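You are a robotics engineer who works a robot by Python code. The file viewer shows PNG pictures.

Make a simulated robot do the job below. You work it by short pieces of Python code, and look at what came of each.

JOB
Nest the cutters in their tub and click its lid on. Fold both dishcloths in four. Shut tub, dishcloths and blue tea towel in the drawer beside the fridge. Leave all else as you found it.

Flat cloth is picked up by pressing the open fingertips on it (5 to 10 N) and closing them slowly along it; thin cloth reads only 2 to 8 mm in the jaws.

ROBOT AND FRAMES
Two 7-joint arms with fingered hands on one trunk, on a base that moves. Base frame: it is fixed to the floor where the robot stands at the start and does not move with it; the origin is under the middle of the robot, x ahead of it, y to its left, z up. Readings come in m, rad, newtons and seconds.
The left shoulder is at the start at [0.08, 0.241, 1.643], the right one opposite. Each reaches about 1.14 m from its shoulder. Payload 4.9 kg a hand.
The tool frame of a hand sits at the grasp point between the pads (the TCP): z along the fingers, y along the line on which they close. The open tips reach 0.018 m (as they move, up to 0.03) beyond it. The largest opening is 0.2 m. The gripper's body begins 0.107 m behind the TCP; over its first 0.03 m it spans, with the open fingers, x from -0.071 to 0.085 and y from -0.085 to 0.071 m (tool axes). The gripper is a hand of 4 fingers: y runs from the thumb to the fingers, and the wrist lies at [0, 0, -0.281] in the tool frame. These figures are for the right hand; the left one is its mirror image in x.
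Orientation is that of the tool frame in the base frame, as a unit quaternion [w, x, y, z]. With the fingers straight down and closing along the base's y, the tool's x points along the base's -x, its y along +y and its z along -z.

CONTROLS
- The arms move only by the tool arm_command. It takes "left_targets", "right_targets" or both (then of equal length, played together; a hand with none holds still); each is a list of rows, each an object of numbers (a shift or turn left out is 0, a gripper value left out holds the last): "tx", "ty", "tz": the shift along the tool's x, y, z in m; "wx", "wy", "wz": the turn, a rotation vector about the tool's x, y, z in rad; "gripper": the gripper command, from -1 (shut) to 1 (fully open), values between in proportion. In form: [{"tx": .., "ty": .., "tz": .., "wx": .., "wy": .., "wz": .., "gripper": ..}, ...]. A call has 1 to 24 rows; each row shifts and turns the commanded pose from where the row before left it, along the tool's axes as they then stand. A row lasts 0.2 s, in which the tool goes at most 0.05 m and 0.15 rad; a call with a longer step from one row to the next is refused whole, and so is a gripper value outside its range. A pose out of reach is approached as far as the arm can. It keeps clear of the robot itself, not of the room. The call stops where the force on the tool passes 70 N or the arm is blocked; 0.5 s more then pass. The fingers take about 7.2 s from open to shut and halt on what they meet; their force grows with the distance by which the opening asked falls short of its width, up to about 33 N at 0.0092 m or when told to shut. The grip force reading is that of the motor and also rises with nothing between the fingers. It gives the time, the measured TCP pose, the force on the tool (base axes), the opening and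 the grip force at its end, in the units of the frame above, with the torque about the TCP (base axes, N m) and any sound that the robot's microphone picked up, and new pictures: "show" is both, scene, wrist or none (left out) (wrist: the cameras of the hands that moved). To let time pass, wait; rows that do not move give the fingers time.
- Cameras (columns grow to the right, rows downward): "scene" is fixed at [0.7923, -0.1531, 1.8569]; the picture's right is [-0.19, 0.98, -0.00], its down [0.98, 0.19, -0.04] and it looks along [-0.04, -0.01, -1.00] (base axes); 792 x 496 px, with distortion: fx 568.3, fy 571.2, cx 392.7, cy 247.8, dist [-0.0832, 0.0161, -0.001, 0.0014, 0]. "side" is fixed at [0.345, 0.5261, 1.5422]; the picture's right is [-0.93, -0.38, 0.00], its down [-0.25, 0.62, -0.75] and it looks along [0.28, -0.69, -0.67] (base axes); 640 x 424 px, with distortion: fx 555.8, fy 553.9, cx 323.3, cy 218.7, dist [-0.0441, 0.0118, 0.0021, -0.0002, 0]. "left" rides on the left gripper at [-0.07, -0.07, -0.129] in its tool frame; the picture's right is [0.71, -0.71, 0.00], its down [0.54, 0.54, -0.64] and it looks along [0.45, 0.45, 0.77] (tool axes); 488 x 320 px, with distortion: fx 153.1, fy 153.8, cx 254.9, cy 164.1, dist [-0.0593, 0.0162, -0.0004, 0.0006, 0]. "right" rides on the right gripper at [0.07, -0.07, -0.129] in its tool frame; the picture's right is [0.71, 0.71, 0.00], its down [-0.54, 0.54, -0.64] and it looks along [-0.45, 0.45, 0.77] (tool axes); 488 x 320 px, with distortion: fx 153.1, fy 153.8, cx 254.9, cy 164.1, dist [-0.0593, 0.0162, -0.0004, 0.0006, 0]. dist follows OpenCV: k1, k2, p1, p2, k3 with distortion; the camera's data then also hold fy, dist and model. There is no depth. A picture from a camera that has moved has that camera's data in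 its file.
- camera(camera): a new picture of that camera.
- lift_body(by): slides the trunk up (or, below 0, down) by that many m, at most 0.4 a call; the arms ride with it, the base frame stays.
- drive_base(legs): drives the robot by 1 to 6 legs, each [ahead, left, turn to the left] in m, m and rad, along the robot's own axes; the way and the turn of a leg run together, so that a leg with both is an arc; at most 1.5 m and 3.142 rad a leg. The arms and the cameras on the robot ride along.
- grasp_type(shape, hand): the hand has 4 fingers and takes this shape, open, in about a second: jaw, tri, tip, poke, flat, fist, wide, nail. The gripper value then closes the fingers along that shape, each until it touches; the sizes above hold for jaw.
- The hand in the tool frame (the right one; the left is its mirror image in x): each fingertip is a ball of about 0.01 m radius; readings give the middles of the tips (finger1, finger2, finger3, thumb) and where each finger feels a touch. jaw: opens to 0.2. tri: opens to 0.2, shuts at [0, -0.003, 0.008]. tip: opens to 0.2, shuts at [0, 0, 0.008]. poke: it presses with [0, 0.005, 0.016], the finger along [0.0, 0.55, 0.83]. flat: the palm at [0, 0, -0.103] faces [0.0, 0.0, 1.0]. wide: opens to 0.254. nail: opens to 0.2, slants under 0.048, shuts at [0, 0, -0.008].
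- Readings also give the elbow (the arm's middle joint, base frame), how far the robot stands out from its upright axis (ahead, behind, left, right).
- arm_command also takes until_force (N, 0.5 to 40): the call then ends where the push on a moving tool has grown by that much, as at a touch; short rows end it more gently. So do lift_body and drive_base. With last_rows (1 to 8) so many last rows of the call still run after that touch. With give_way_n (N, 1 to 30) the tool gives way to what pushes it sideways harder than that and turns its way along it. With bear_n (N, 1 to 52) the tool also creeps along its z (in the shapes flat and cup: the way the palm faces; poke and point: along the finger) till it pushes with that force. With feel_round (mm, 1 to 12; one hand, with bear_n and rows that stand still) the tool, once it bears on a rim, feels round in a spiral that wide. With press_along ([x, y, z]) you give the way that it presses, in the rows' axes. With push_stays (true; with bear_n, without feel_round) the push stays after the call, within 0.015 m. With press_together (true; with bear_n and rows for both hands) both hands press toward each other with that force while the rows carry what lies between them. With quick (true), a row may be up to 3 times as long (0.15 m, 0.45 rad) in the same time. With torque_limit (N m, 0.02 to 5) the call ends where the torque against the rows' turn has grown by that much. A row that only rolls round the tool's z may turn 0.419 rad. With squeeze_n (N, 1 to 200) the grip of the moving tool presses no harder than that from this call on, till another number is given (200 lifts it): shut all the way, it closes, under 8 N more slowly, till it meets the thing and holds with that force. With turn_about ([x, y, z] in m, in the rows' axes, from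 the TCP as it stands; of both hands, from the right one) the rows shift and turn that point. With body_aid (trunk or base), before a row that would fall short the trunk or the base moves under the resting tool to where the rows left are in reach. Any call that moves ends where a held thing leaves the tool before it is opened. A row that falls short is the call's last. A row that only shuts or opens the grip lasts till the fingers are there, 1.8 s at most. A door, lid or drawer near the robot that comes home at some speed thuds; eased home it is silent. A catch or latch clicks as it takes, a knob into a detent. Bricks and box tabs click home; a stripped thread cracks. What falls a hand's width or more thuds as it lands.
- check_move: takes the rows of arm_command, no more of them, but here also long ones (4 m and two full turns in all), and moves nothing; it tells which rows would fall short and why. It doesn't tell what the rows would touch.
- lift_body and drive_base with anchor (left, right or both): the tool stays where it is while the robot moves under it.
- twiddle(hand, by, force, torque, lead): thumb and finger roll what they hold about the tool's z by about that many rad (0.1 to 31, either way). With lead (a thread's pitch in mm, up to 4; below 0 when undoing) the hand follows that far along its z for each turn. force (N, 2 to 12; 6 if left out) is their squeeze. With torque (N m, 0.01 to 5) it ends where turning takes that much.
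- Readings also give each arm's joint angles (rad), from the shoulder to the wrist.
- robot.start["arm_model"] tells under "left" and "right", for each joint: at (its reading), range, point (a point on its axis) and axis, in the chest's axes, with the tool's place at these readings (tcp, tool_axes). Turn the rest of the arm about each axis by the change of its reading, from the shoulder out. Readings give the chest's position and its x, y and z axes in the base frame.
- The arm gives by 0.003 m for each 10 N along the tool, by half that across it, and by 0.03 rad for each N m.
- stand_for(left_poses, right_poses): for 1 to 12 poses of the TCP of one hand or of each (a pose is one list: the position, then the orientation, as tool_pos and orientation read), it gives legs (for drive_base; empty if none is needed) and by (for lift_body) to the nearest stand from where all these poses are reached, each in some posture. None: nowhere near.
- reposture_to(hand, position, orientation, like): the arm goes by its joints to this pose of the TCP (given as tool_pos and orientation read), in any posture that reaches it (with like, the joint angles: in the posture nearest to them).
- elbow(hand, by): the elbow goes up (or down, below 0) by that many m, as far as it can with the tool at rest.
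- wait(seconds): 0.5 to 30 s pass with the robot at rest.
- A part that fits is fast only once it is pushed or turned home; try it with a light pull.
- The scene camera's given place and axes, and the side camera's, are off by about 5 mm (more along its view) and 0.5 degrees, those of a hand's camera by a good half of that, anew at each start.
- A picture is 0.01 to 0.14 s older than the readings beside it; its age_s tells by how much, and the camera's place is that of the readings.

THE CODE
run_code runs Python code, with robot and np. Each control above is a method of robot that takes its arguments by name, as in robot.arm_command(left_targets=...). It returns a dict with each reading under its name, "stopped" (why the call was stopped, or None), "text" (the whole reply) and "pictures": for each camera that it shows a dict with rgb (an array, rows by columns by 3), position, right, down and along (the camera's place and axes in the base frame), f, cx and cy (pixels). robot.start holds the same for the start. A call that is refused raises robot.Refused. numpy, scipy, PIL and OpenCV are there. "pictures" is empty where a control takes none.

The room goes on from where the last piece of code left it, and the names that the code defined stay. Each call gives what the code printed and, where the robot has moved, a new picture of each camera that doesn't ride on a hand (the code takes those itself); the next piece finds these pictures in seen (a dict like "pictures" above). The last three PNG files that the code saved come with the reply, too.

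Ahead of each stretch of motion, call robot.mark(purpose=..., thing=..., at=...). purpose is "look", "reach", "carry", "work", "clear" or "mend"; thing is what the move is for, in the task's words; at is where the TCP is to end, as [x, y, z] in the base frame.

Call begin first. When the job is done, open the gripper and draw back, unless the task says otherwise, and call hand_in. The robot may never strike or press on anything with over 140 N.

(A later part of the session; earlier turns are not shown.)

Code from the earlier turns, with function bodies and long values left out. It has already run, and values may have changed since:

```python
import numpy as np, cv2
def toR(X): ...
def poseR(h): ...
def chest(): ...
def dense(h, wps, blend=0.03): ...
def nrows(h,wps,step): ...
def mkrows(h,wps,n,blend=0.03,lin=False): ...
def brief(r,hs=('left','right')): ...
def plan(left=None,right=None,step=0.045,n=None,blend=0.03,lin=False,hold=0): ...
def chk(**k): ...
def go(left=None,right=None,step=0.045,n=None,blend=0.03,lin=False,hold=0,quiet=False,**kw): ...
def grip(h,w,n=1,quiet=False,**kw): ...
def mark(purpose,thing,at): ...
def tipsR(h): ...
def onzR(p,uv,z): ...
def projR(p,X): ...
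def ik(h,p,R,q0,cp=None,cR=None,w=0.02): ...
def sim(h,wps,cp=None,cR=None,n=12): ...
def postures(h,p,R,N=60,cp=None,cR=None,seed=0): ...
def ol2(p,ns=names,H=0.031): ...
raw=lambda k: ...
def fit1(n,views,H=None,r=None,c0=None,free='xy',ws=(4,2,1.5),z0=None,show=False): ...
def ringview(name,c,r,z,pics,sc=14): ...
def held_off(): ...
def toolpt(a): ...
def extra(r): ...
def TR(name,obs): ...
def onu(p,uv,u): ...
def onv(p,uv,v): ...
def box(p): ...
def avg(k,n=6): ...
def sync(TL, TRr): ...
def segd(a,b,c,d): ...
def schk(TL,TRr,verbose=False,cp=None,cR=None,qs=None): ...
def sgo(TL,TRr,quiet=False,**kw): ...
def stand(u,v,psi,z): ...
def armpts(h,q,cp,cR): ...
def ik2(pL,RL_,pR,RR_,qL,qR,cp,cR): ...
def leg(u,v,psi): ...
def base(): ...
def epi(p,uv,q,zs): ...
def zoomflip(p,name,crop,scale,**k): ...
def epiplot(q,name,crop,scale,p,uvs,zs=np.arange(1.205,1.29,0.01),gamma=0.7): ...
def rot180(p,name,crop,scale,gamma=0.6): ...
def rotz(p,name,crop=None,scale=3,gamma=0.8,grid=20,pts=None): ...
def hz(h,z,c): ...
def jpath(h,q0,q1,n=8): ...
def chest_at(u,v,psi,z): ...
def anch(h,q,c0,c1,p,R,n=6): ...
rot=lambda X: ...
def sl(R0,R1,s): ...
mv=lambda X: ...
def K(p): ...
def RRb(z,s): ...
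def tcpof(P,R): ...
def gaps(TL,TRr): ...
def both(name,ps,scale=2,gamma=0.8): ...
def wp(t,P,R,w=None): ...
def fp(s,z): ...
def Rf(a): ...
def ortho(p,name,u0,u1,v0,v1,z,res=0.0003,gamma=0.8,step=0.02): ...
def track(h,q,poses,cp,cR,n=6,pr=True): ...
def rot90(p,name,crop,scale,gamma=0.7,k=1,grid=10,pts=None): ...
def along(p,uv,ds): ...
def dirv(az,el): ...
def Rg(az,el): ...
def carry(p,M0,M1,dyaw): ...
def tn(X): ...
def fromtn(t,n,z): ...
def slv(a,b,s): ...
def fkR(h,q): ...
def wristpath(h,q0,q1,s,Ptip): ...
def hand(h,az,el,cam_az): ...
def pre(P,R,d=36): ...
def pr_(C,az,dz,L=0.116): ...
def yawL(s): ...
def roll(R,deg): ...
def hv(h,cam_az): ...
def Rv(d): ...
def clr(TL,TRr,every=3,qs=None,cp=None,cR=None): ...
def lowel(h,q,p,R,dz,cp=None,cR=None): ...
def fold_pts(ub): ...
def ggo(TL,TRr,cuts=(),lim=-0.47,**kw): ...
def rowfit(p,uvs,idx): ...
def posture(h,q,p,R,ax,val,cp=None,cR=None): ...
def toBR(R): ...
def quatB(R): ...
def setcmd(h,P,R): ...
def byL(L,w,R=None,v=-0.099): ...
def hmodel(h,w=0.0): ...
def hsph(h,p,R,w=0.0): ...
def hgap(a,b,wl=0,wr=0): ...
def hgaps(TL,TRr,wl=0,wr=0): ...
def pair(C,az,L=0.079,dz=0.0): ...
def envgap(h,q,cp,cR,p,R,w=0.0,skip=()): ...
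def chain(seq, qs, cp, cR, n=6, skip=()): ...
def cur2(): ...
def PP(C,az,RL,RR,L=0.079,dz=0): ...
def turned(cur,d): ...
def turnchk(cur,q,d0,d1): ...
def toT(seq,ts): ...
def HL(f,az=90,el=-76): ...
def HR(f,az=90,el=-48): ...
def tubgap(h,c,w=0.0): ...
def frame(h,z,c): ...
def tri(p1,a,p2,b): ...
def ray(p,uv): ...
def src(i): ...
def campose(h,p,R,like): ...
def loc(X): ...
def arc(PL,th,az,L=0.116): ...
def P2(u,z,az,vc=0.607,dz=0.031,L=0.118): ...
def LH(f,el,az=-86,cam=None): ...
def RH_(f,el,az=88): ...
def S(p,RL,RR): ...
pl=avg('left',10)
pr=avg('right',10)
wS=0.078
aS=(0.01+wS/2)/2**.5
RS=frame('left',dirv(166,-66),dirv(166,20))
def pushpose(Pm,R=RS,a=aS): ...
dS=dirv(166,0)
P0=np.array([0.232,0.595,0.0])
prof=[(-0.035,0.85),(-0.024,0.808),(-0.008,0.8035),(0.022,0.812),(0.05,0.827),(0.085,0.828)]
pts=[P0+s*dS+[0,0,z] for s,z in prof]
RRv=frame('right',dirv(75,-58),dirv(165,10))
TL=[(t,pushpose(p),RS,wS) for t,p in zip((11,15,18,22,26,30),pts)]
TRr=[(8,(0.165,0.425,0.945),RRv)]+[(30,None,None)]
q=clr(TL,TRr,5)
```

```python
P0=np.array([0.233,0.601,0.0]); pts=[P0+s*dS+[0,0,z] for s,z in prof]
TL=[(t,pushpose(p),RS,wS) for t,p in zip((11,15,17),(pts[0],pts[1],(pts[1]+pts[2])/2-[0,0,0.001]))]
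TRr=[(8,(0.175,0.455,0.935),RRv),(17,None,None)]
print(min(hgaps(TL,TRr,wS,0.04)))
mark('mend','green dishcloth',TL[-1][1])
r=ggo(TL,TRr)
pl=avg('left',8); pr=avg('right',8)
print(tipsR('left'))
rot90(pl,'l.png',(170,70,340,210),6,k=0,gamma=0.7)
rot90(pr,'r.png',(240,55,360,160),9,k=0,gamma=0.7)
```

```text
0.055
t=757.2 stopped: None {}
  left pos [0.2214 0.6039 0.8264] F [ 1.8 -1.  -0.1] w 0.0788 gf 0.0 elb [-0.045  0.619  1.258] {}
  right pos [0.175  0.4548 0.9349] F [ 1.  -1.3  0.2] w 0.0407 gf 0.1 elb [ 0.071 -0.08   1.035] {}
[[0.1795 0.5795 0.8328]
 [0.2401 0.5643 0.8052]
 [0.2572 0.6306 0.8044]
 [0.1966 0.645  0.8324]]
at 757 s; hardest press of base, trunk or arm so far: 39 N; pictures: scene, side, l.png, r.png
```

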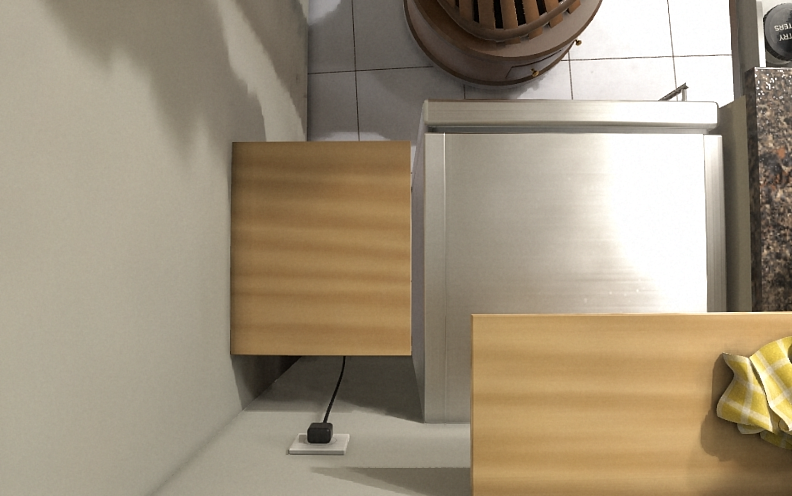

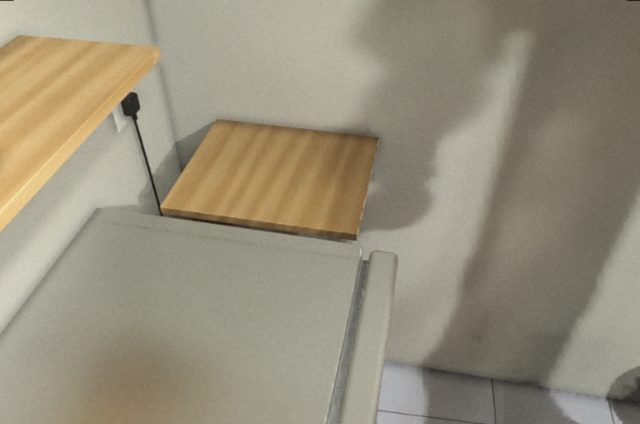

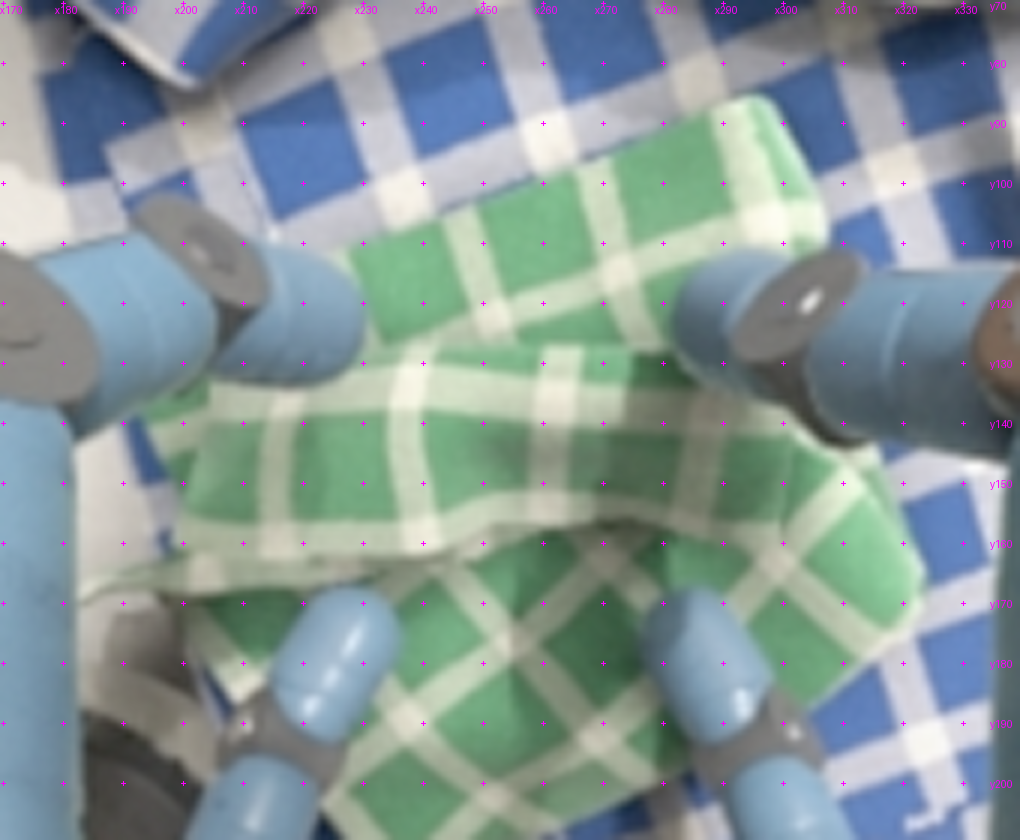

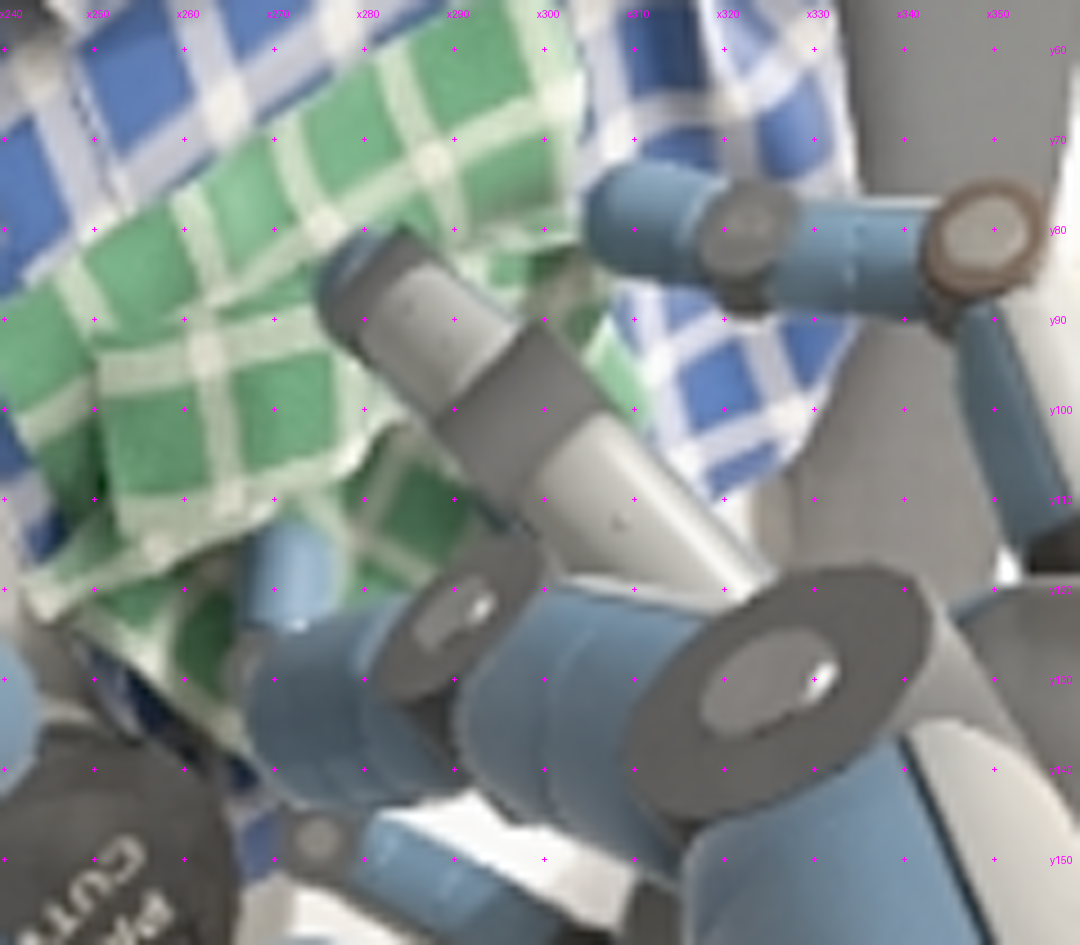

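```python
print(tri(pl,(216,160),pr,(265,109.5)),tri(pl,(240,159),pr,(278,105)),tri(pl,(204,165),pr,(257,115)),tri(pl,(217,136),pr,(263,94)))
prof2=[(-0.004,0.802),(0.018,0.808),(0.04,0.82)]
TL=[(t,pushpose(P0+s*dS+[0,0,z]),RS,wS) for t,(s,z) in zip((3,6,9),prof2)]
r=ggo(TL,None)
pl=avg('left',8); pr=avg('right',8)
rot90(pl,'l.png',(170,70,340,230),6,k=0,gamma=0.7)
rot90(pr,'r.png',(225,40,345,160),8,k=0,gamma=0.7)
```

```text
(array([0.2179, 0.5546, 0.802 ]), 0.0028) (array([0.2232, 0.5838, 0.8055]), 0.0025) (array([0.2211, 0.5365, 0.7979]), 0.003) (array([0.1911, 0.5628, 0.7958]), 0.0023)
t=759.3 stopped: None {}
  left pos [0.1661 0.6178 0.8411] F [ 0.9 -1.3 -2.1] w 0.0788 gf 0.1 elb [-0.101  0.646  1.267] {}
at 760 s; hardest press of base, trunk or arm so far: 39 N; pictures: scene, side, l.png, r.png
```

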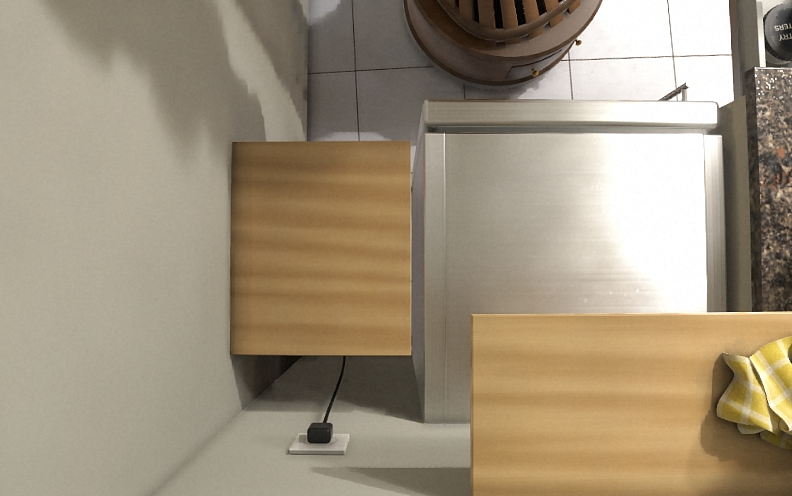

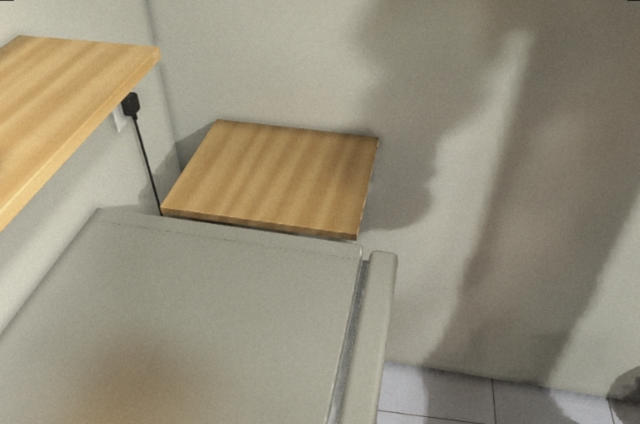

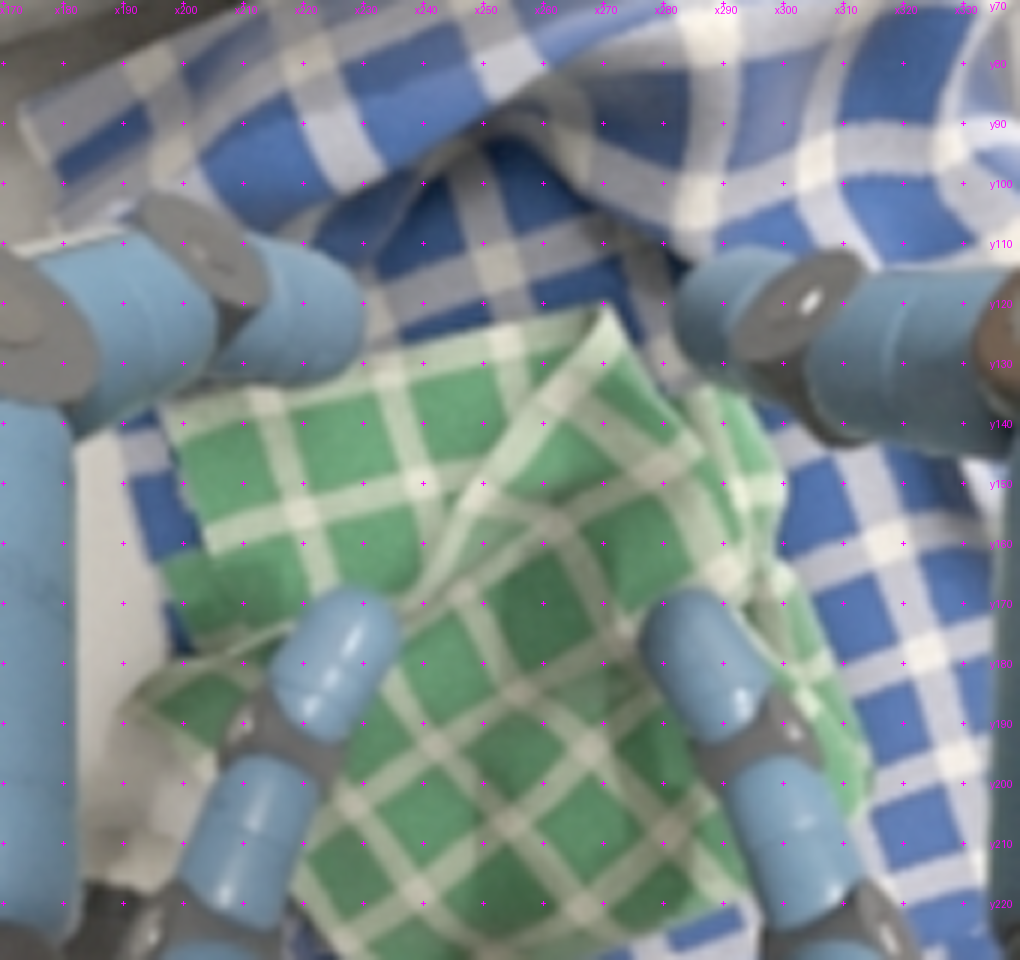

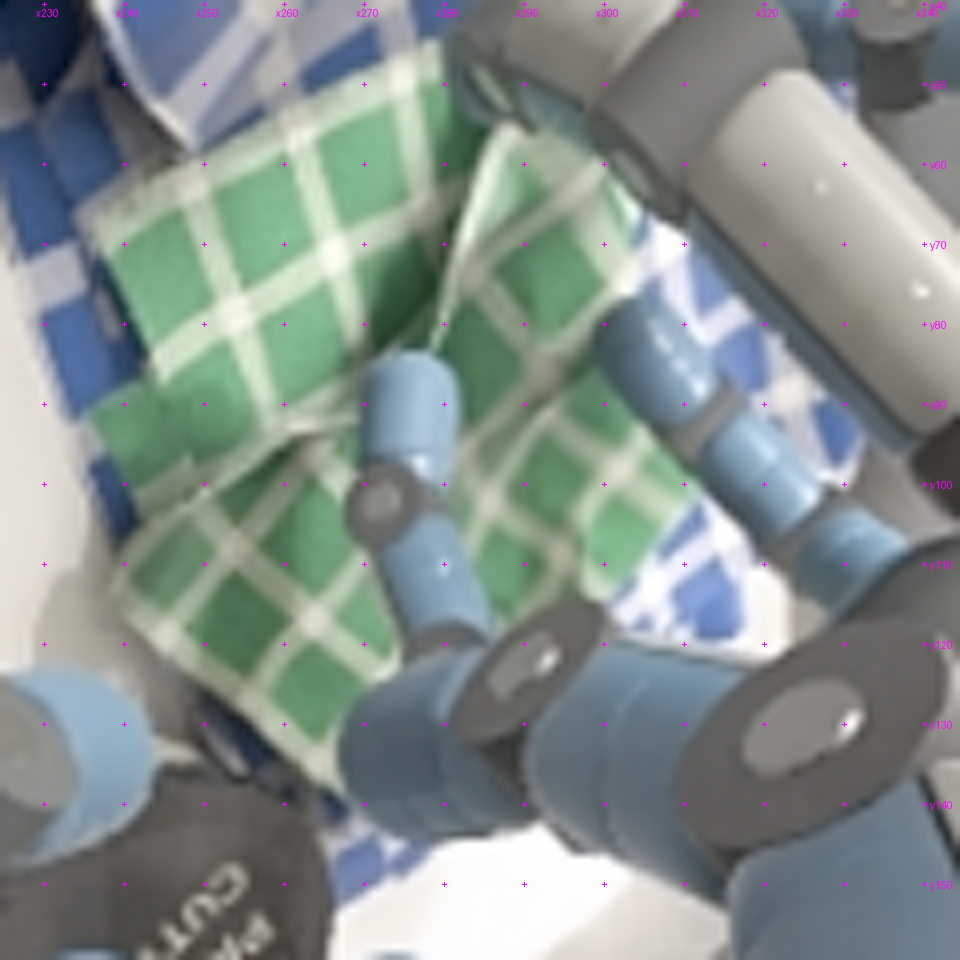

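```python
for n,a,b in (('D',(196,137),(233.5,66)),('k9c1',(220,155),(253,78)),('k8c1',(240,149.5),(266,71)),('k7c0',(255,126),(275,48)),('crease corner',(270,121),(288,55)),('A',(187,192),(238,113)),('C',(196,163),(235,91)),('o k1c1',(207,196),(253,108)),('o k2c2',(242,195),(275,109)),('o k3c1',(247,169),(277,88)),('o k4c1',(263,156),(284,75)),('o k1c2',(227,203),(263,117))):
    print(n,tri(pl,a,pr,b))
for n,uv,z in (('far crease side',(295,219),0.795),('bot crease',(292,135),0.785),('tube far',(314,200),0.78),('o k3c3',(268,194),0.795),('o k4c4',(281,207),0.797)): print(n,np.round(onzR(pl,uv,z),3))
print(np.round(onzR(pr,(300,114),0.795),3))
```

```text
D (array([0.1315, 0.5359, 0.7726]), 0.0017)
k9c1 (array([0.1646, 0.5633, 0.7753]), 0.0033)
k8c1 (array([0.1646, 0.5942, 0.7753]), 0.0017)
k7c0 (array([0.1372, 0.6237, 0.7757]), 0.0022)
crease corner (array([0.1442, 0.6406, 0.7924]), 0.0174)
A (array([0.2011, 0.504 , 0.7927]), 0.0071)
C (array([0.1689, 0.5221, 0.7718]), 0.0017)
o k1c1 (array([0.2092, 0.5341, 0.7978]), 0.0124)
o k2c2 (array([0.2298, 0.5811, 0.7957]), 0.0043)
o k3c1 (array([0.1935, 0.5981, 0.7937]), 0.0041)
o k4c1 (array([0.1814, 0.6242, 0.7883]), 0.0028)
o k1c2 (array([0.2388, 0.5537, 0.7869]), 0.001)
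far crease side [0.288 0.65  0.795]
bot crease [0.162 0.67  0.785]
tube far [0.272 0.688 0.78 ]
o k3c3 [0.235 0.619 0.795]
o k4c4 [0.26  0.633 0.797]
[0.284 0.648 0.795]
at 760 s; hardest press of base, trunk or arm so far: 39 N; pictures: none, as the robot has not moved
```

```python
RK=hand('right',75,-80,165)
Pk=np.array([0.214,0.538,0.7945])
RLv=LH(0,-72,cam=160)
TL=[(3,poseR('left')[0]+[0.005,0.01,0.03],None),(10,(0.19,0.70,0.93),RLv,0.05),(16,None,None)]
TRr=[(4,None,None,0.0),wp(11,Pk+[0,-0.004,0.04],RK,0.0),wp(16,Pk,RK,0.0)]
schk(TL,TRr); print(hgaps(TL,TRr,0.07,0.02),tubgap('right',(Pk,RK)))
q=clr(TL,TRr,8)
```

```text
left 16 max step 0.018 0.131
right 16 max step 0.025 0.085
min hand gap 0.185
['every row is in reach']
[0.064, 0.069, 0.075, 0.086, 0.092, 0.095, 0.093, 0.085, 0.079, 0.072, 0.063, 0.061, 0.06, 0.059, 0.06, 0.06] -0.003
8  l [ 1.   1.1 -1.7  1.4  1.4 -1.5 -1.2] e0.00 el [-0.19  0.67  1.28] wr [0.2  0.75 1.19] cam 0.52 | r [-1.2  0.3  0.5  1.7 -0.1 -1.6  0.8] e0.00 el [0.05 0.03 1.06] wr [0.18 0.41 1.16] |
16  l [ 1.   1.1 -1.7  1.4  1.4 -1.5 -1.3] e0.00 el [-0.21  0.67  1.28] wr [0.18 0.79 1.2 ] cam 0.54 | r [-1.1  0.4  0.5  1.3 -0.2 -1.5  0.7] e0.00 el [0.06 0.1  1.09] wr [0.2  0.49 1.08] |
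at 760 s; hardest press of base, trunk or arm so far: 39 N; pictures: scene, side
```

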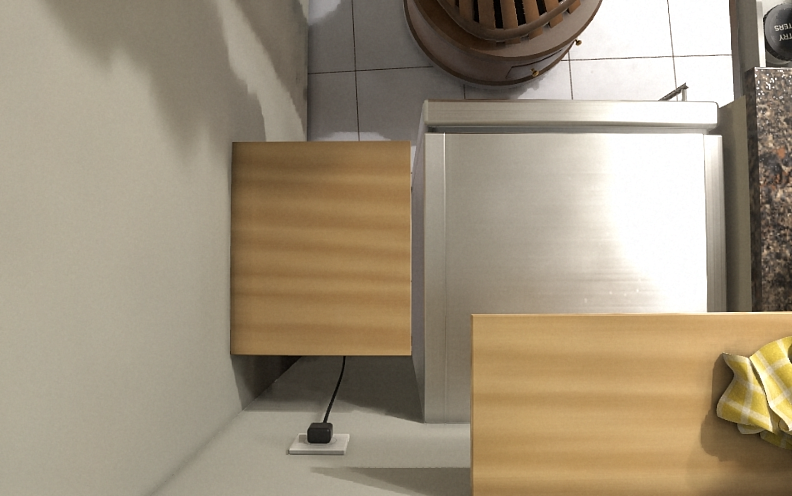

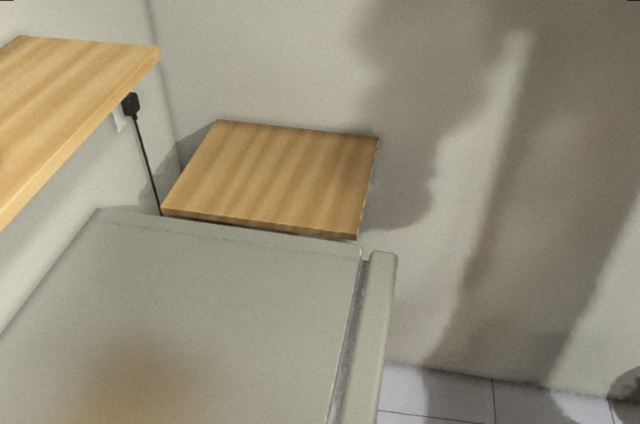

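```python
for az,el,cam in ((75,-85,135),(45,-82,135),(0,-90,135),(20,-82,140),(45,-78,140)):
    R_=hand('right',az,el,cam); P_e=Pk+0.042*dirv(165,0)
    print(az,el,cam,tubgap('right',(Pk,R_)),envgap('right',q['right'],*chest(),tcpof(P_e,R_),R_,0,skip=('tub',))[0],round(hgap((np.array([0.19,0.70,0.93]),RLv),(tcpof(P_e,R_),R_),0.05,0),3))
```

```text
75 -85 135 0.012 (0.059, 'dfront') 0.044
45 -82 135 0.014 (0.049, 'dfront') 0.052
0 -90 135 0.013 (0.059, 'dfront') 0.033
20 -82 140 0.013 (0.038, 'dfront') 0.049
45 -78 140 0.012 (0.039, 'dfront') 0.063
at 760 s; hardest press of base, trunk or arm so far: 39 N; pictures: none, as the robot has not moved
```

```python
RK=hand('right',45,-83,135)
TRr=[(4,None,None,0.0),wp(11,Pk+[0,-0.003,0.04],RK,0.0),wp(16,Pk,RK,0.0)]
print(min(hgaps(TL,TRr,0.07,0.02)))
mark('mend','green dishcloth',TRr[-1][1])
r=ggo(TL,TRr,squeeze_n=5)
pl0=avg('left',8); print(tipsR('right'))
rot90(pl0,'l0.png',(180,60,300,165),8,k=0,gamma=0.8)
r=ggo(None,[wp(5,Pk+0.02*dirv(163,0),RK)])
pl=avg('left',8); pr=avg('right',8)
rot90(pl,'l.png',(180,60,300,165),8,k=0,gamma=0.8)
rot90(pr,'r.png',(170,70,370,230),5,k=0,gamma=0.7)
```

```text
0.036
t=763.4 stopped: None {}
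  left pos [0.1914 0.7002 0.9298] F [ 0.3  0.5 -1.7] w 0.0503 gf 0.1 elb [-0.206  0.671  1.284] {}
  right pos [0.2127 0.5374 0.805 ] F [-0.1 -0.6 -0.4] w 0.0 gf 2.9 elb [0.047 0.119 1.105] {}
[[0.2142 0.5492 0.7958]
 [0.2249 0.5384 0.7964]
 [0.2143 0.5278 0.7947]
 [0.2028 0.5377 0.7946]]
t=764.9 stopped: None {}
  right pos [0.1945 0.5427 0.8057] F [ 0.6 -0.9  0. ] w 0.0011 gf 3.5 elb [0.039 0.118 1.104] {}
at 765 s; hardest press of base, trunk or arm so far: 39 N; pictures: scene, side, l0.png, l.png, r.png
```

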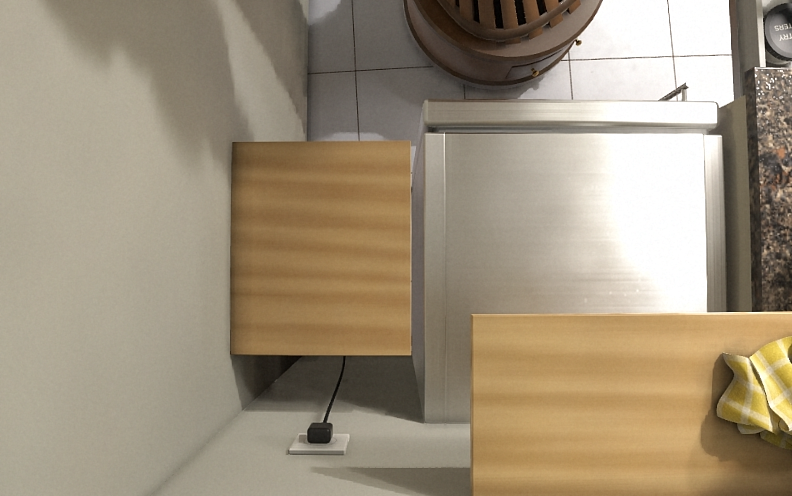

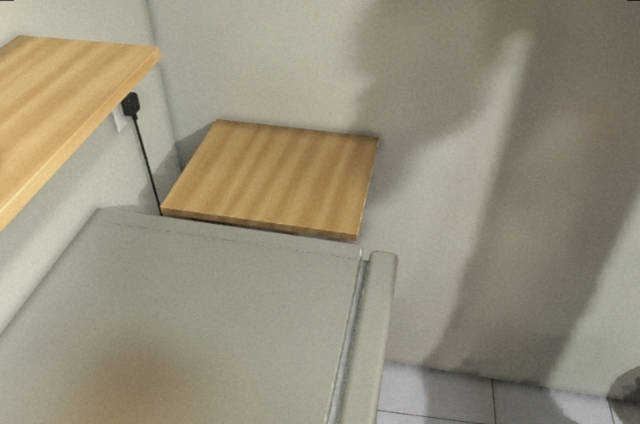

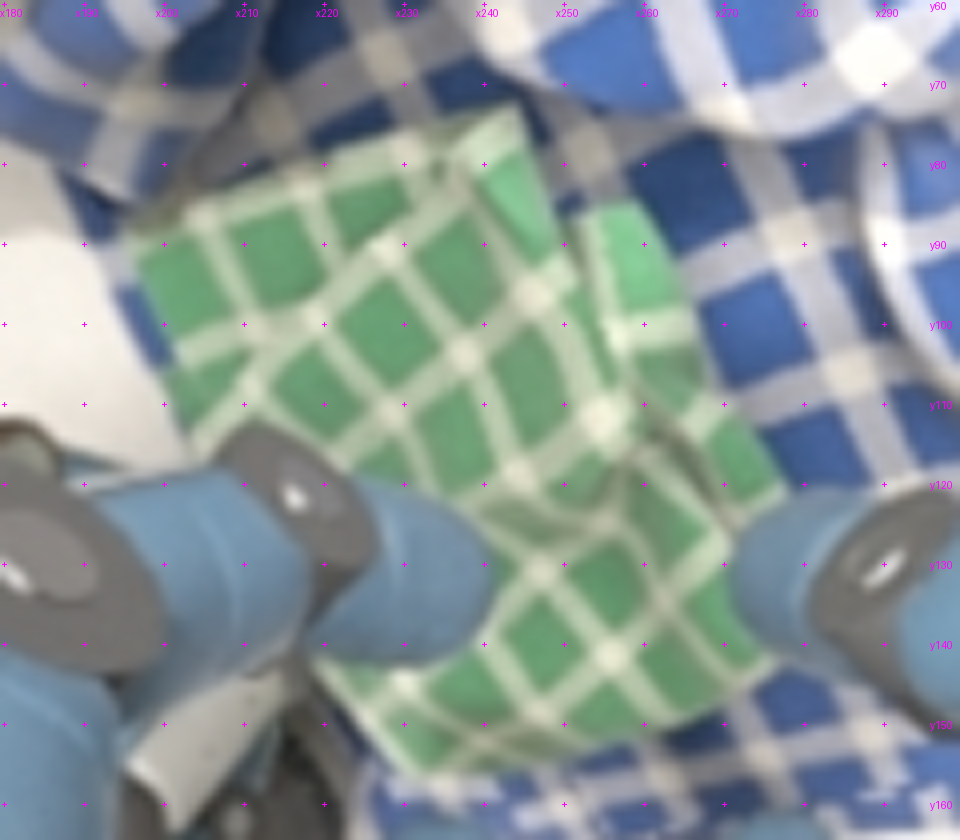

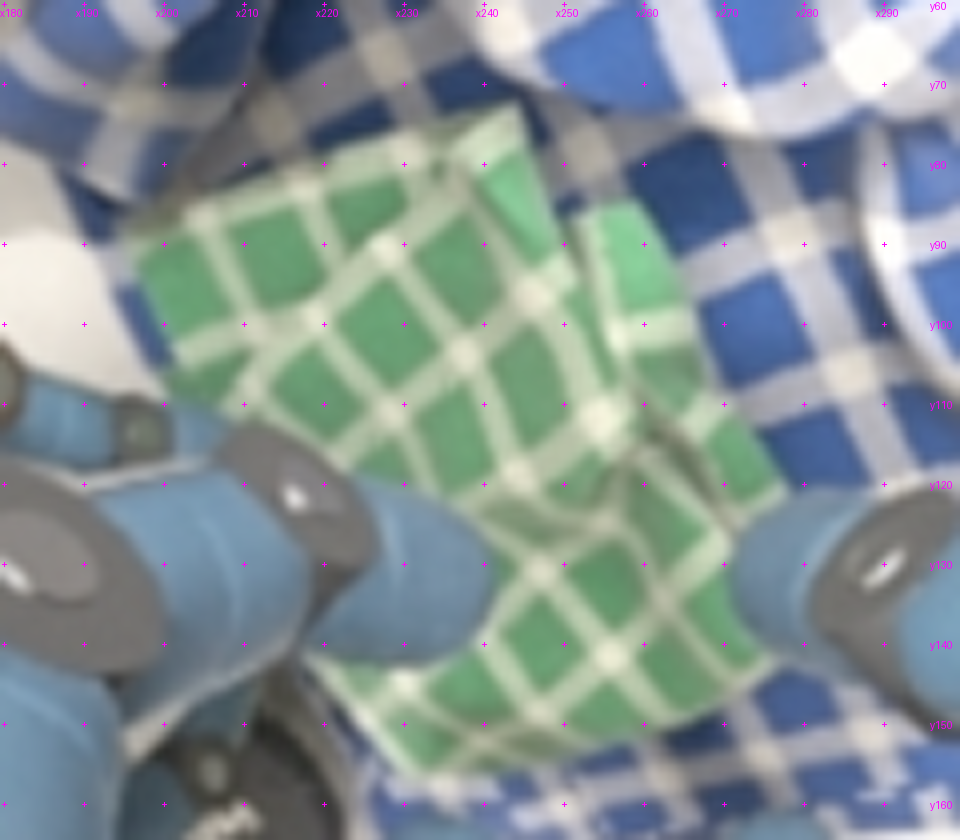

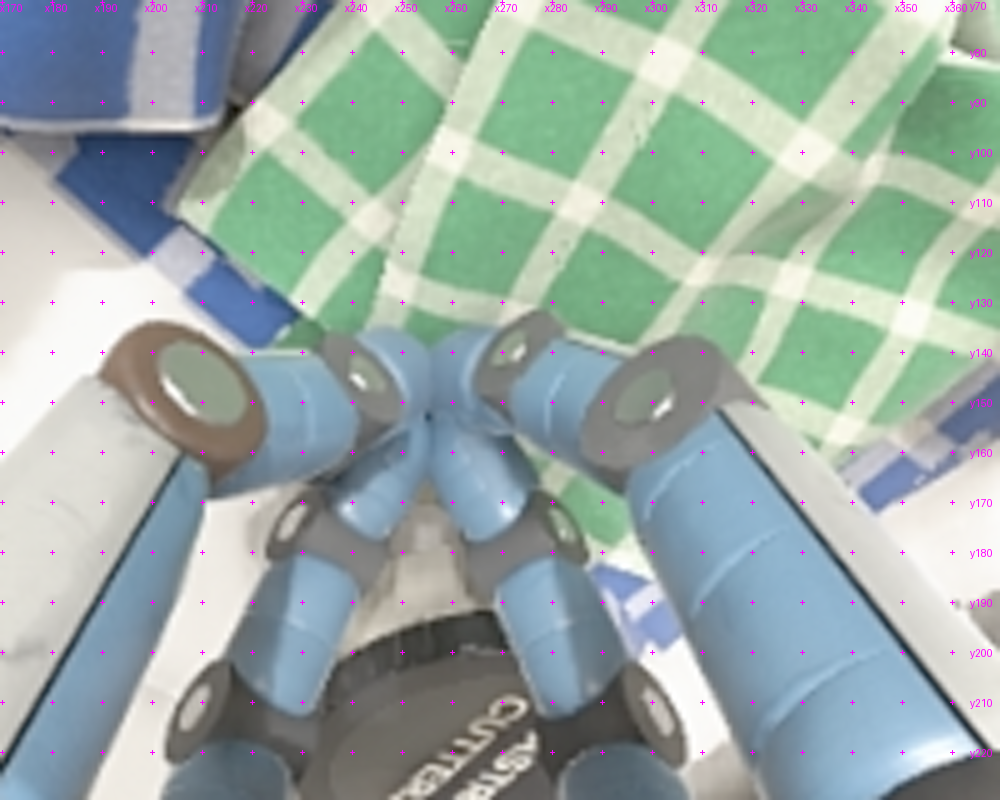

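```python
for n,a,b in (('k2c0',(211,108),(249,128)),('k3c0',(219,99),(259,99)),('k3c1',(228,111),(284,110)),('k4c1',(237.5,103.5),(301,83)),('k3c3',(247,130.5),(326,124)),('k3c4',(256,141.5),(351,131)),('k9c1 inner',(212,102),(243,113)),('D',(194,89),(205,112))):
    print(n,tri(pl,a,pr,b))
print(tipsR('right'))
```

```text
k2c0 (array([0.1778, 0.5563, 0.7819]), 0.0005)
k3c0 (array([0.1646, 0.5846, 0.782 ]), 0.0017)
k3c1 (array([0.1896, 0.5949, 0.7862]), 0.0021)
k4c1 (array([0.1804, 0.6216, 0.787 ]), 0.0008)
k3c3 (array([0.2381, 0.6181, 0.7866]), 0.0029)
k3c4 (array([0.2614, 0.6336, 0.7958]), 0.0033)
k9c1 inner (array([0.1659, 0.5627, 0.777 ]), 0.0052)
D (array([0.1342, 0.5397, 0.7805]), 0.0013)
[[0.1962 0.5545 0.7979]
 [0.2081 0.5417 0.7974]
 [0.1968 0.5318 0.7962]
 [0.1841 0.543  0.7965]]
at 765 s; hardest press of base, trunk or arm so far: 39 N; pictures: none, as the robot has not moved
```

```python
Pk2=cur2()[1][0]+np.array([0.003,-0.003,-0.0058])
r=ggo(None,[wp(3,Pk2,RK),wp(7,Pk2+0.016*dirv(165,0),RK)])
pl=avg('left',8); pr=avg('right',8); print(tipsR('right').mean(0))
rot90(pl,'l.png',(180,60,300,165),8,k=0,gamma=0.8)
rot90(pr,'r.png',(170,70,370,230),5,k=0,gamma=0.7)
```

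```text
t=766.7 stopped: None {}
  right pos [0.182  0.5444 0.8001] F [ 0.8 -0.9  0.9] w 0.0 gf 5.2 elb [0.036 0.119 1.106] {}
[0.1836 0.5451 0.7878]
at 767 s; hardest press of base, trunk or arm so far: 39 N; pictures: scene, side, l.png, r.png
```

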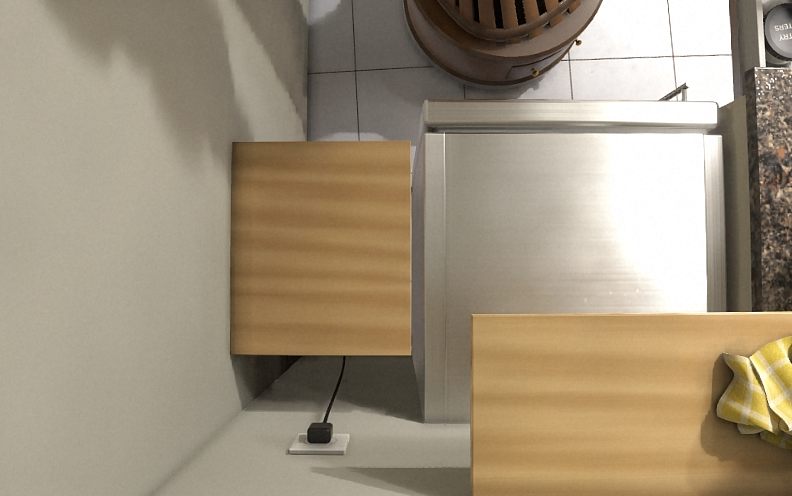

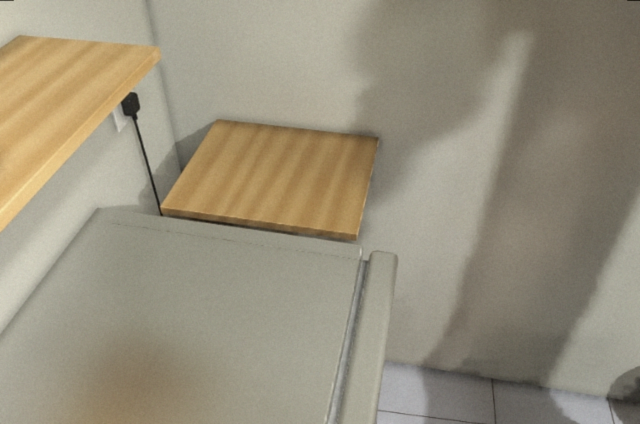

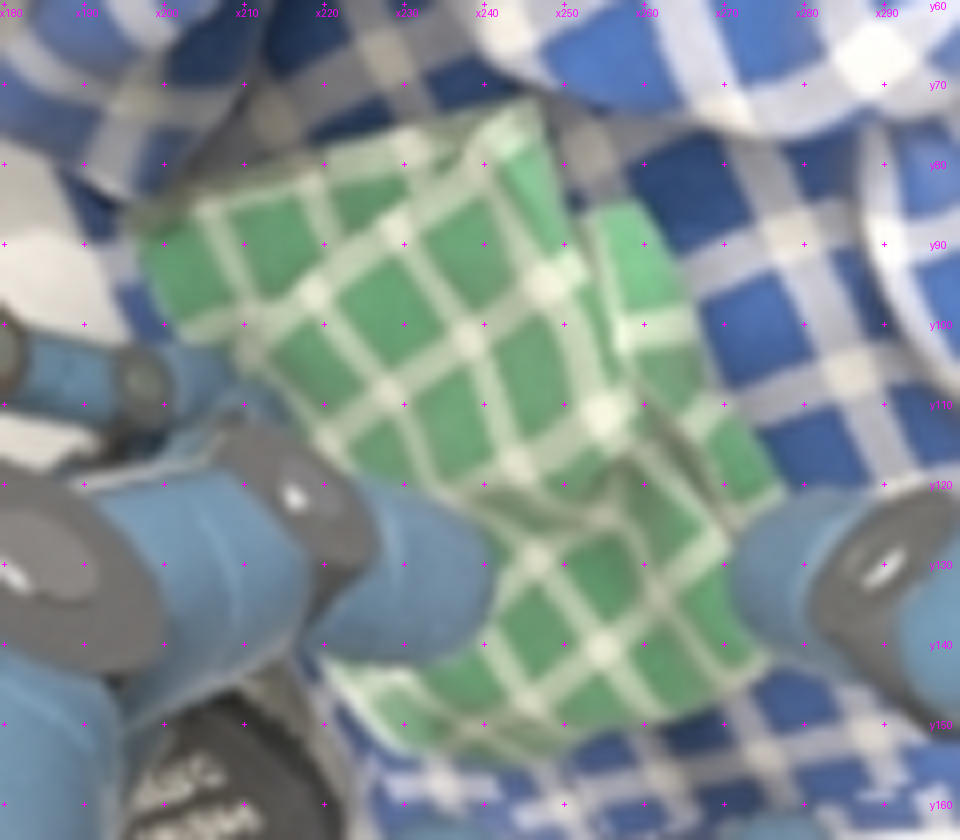

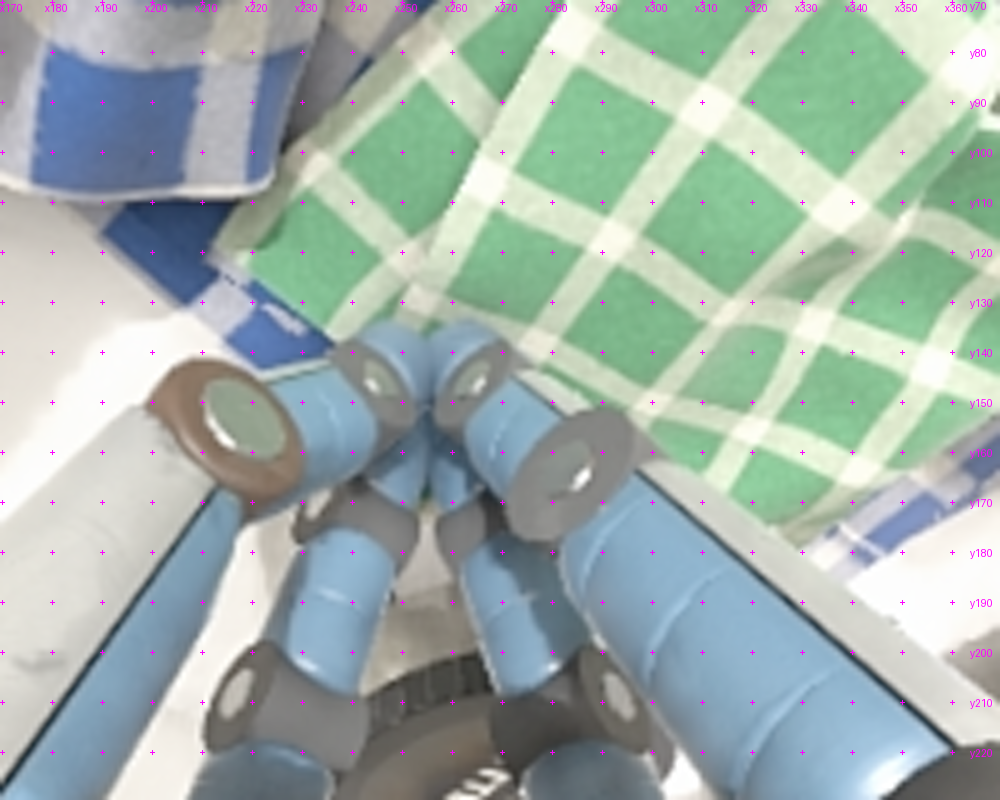

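```python
Pk3=cur2()[1][0]+0.024*dirv(168,0)+[0,0,-0.001]
r=ggo(None,[wp(6,Pk3,RK)])
mark('clear','green dishcloth',(0.175,0.47,0.93))
r=ggo(None,[wp(3,Pk3+[0,0,0.025],RK),wp(10,(0.185,0.475,0.925),RH_(0,-66,az=80),0.04)])
pl=avg('left',10); pr=avg('right',10)
rot90(pl,'l.png',(180,60,300,165),8,k=0,gamma=0.8)
rot90(pr,'r.png',(210,45,350,165),7,k=0,gamma=0.7)
```

```text
t=768.2 stopped: None {}
  right pos [0.1586 0.5488 0.7992] F [ 1.3 -0.3 -0.4] w 0.0 gf 4.7 elb [0.029 0.119 1.105] {}
Traceback (most recent call last):
  File "code390", line 5, in <module>
    r=ggo(None,[wp(3,Pk3+[0,0,0.025],RK),wp(10,(0.185,0.475,0.925),RH_(0,-66,az=80),0.04)])
  File "code260", line 5, in ggo
    r=upd(robot.arm_command(**{h+'_targets':v[0][k:min(k+24,j)] for h,v in o.items()},**kw))
          ~~~~~~~~~~~~~~~~~^^^^^^^^^^^^^^^^^^^^^^^^^^^^^^^^^^^^^^^^^^^^^^^^^^^^^^^^^^^^^^^^
Refused: row 6 steps farther than a row can; nothing moved
at 768 s; hardest press of base, trunk or arm so far: 39 N; pictures: scene, side
```

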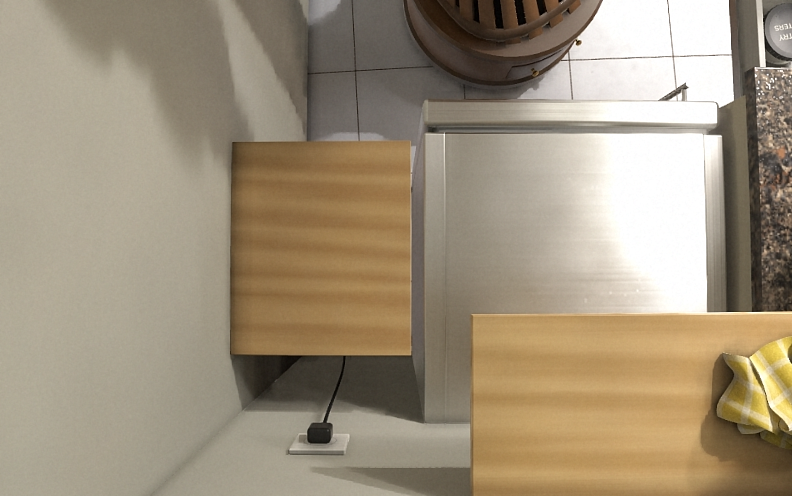

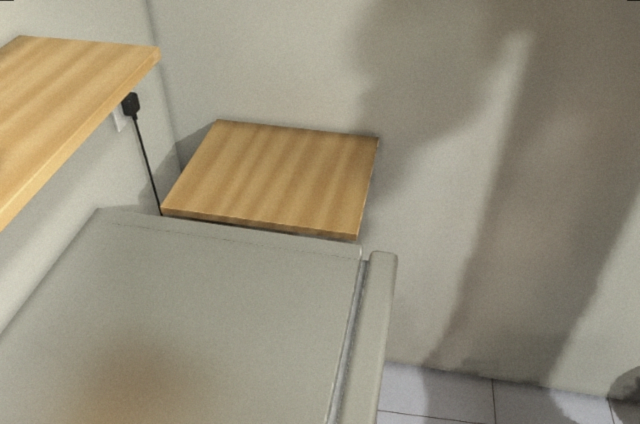

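```python
Rup=frame('right',dirv(60,-68),dirv(140,15))
r=ggo(None,[wp(2,Pk3+[0,0,0.008],RK,0.0),wp(5,Pk3+[0,-0.003,0.035],RK,0.02),wp(11,(0.175,0.485,0.92),Rup,0.04)],squeeze_n=22)
pl=avg('left',10); pr=avg('right',10)
rot90(pl,'l.png',(180,60,300,165),8,k=0,gamma=0.8)
rot90(pr,'r.png',(190,35,340,165),7,k=0,gamma=0.7)
```

```text
t=771.0 stopped: None {}
  right pos [0.1731 0.4817 0.9301] F [-0.6  0.1 -0.3] w 0.0393 gf 0.0 elb [0.035 0.004 1.053] {}
at 771 s; hardest press of base, trunk or arm so far: 39 N; pictures: scene, side, l.png, r.png
```

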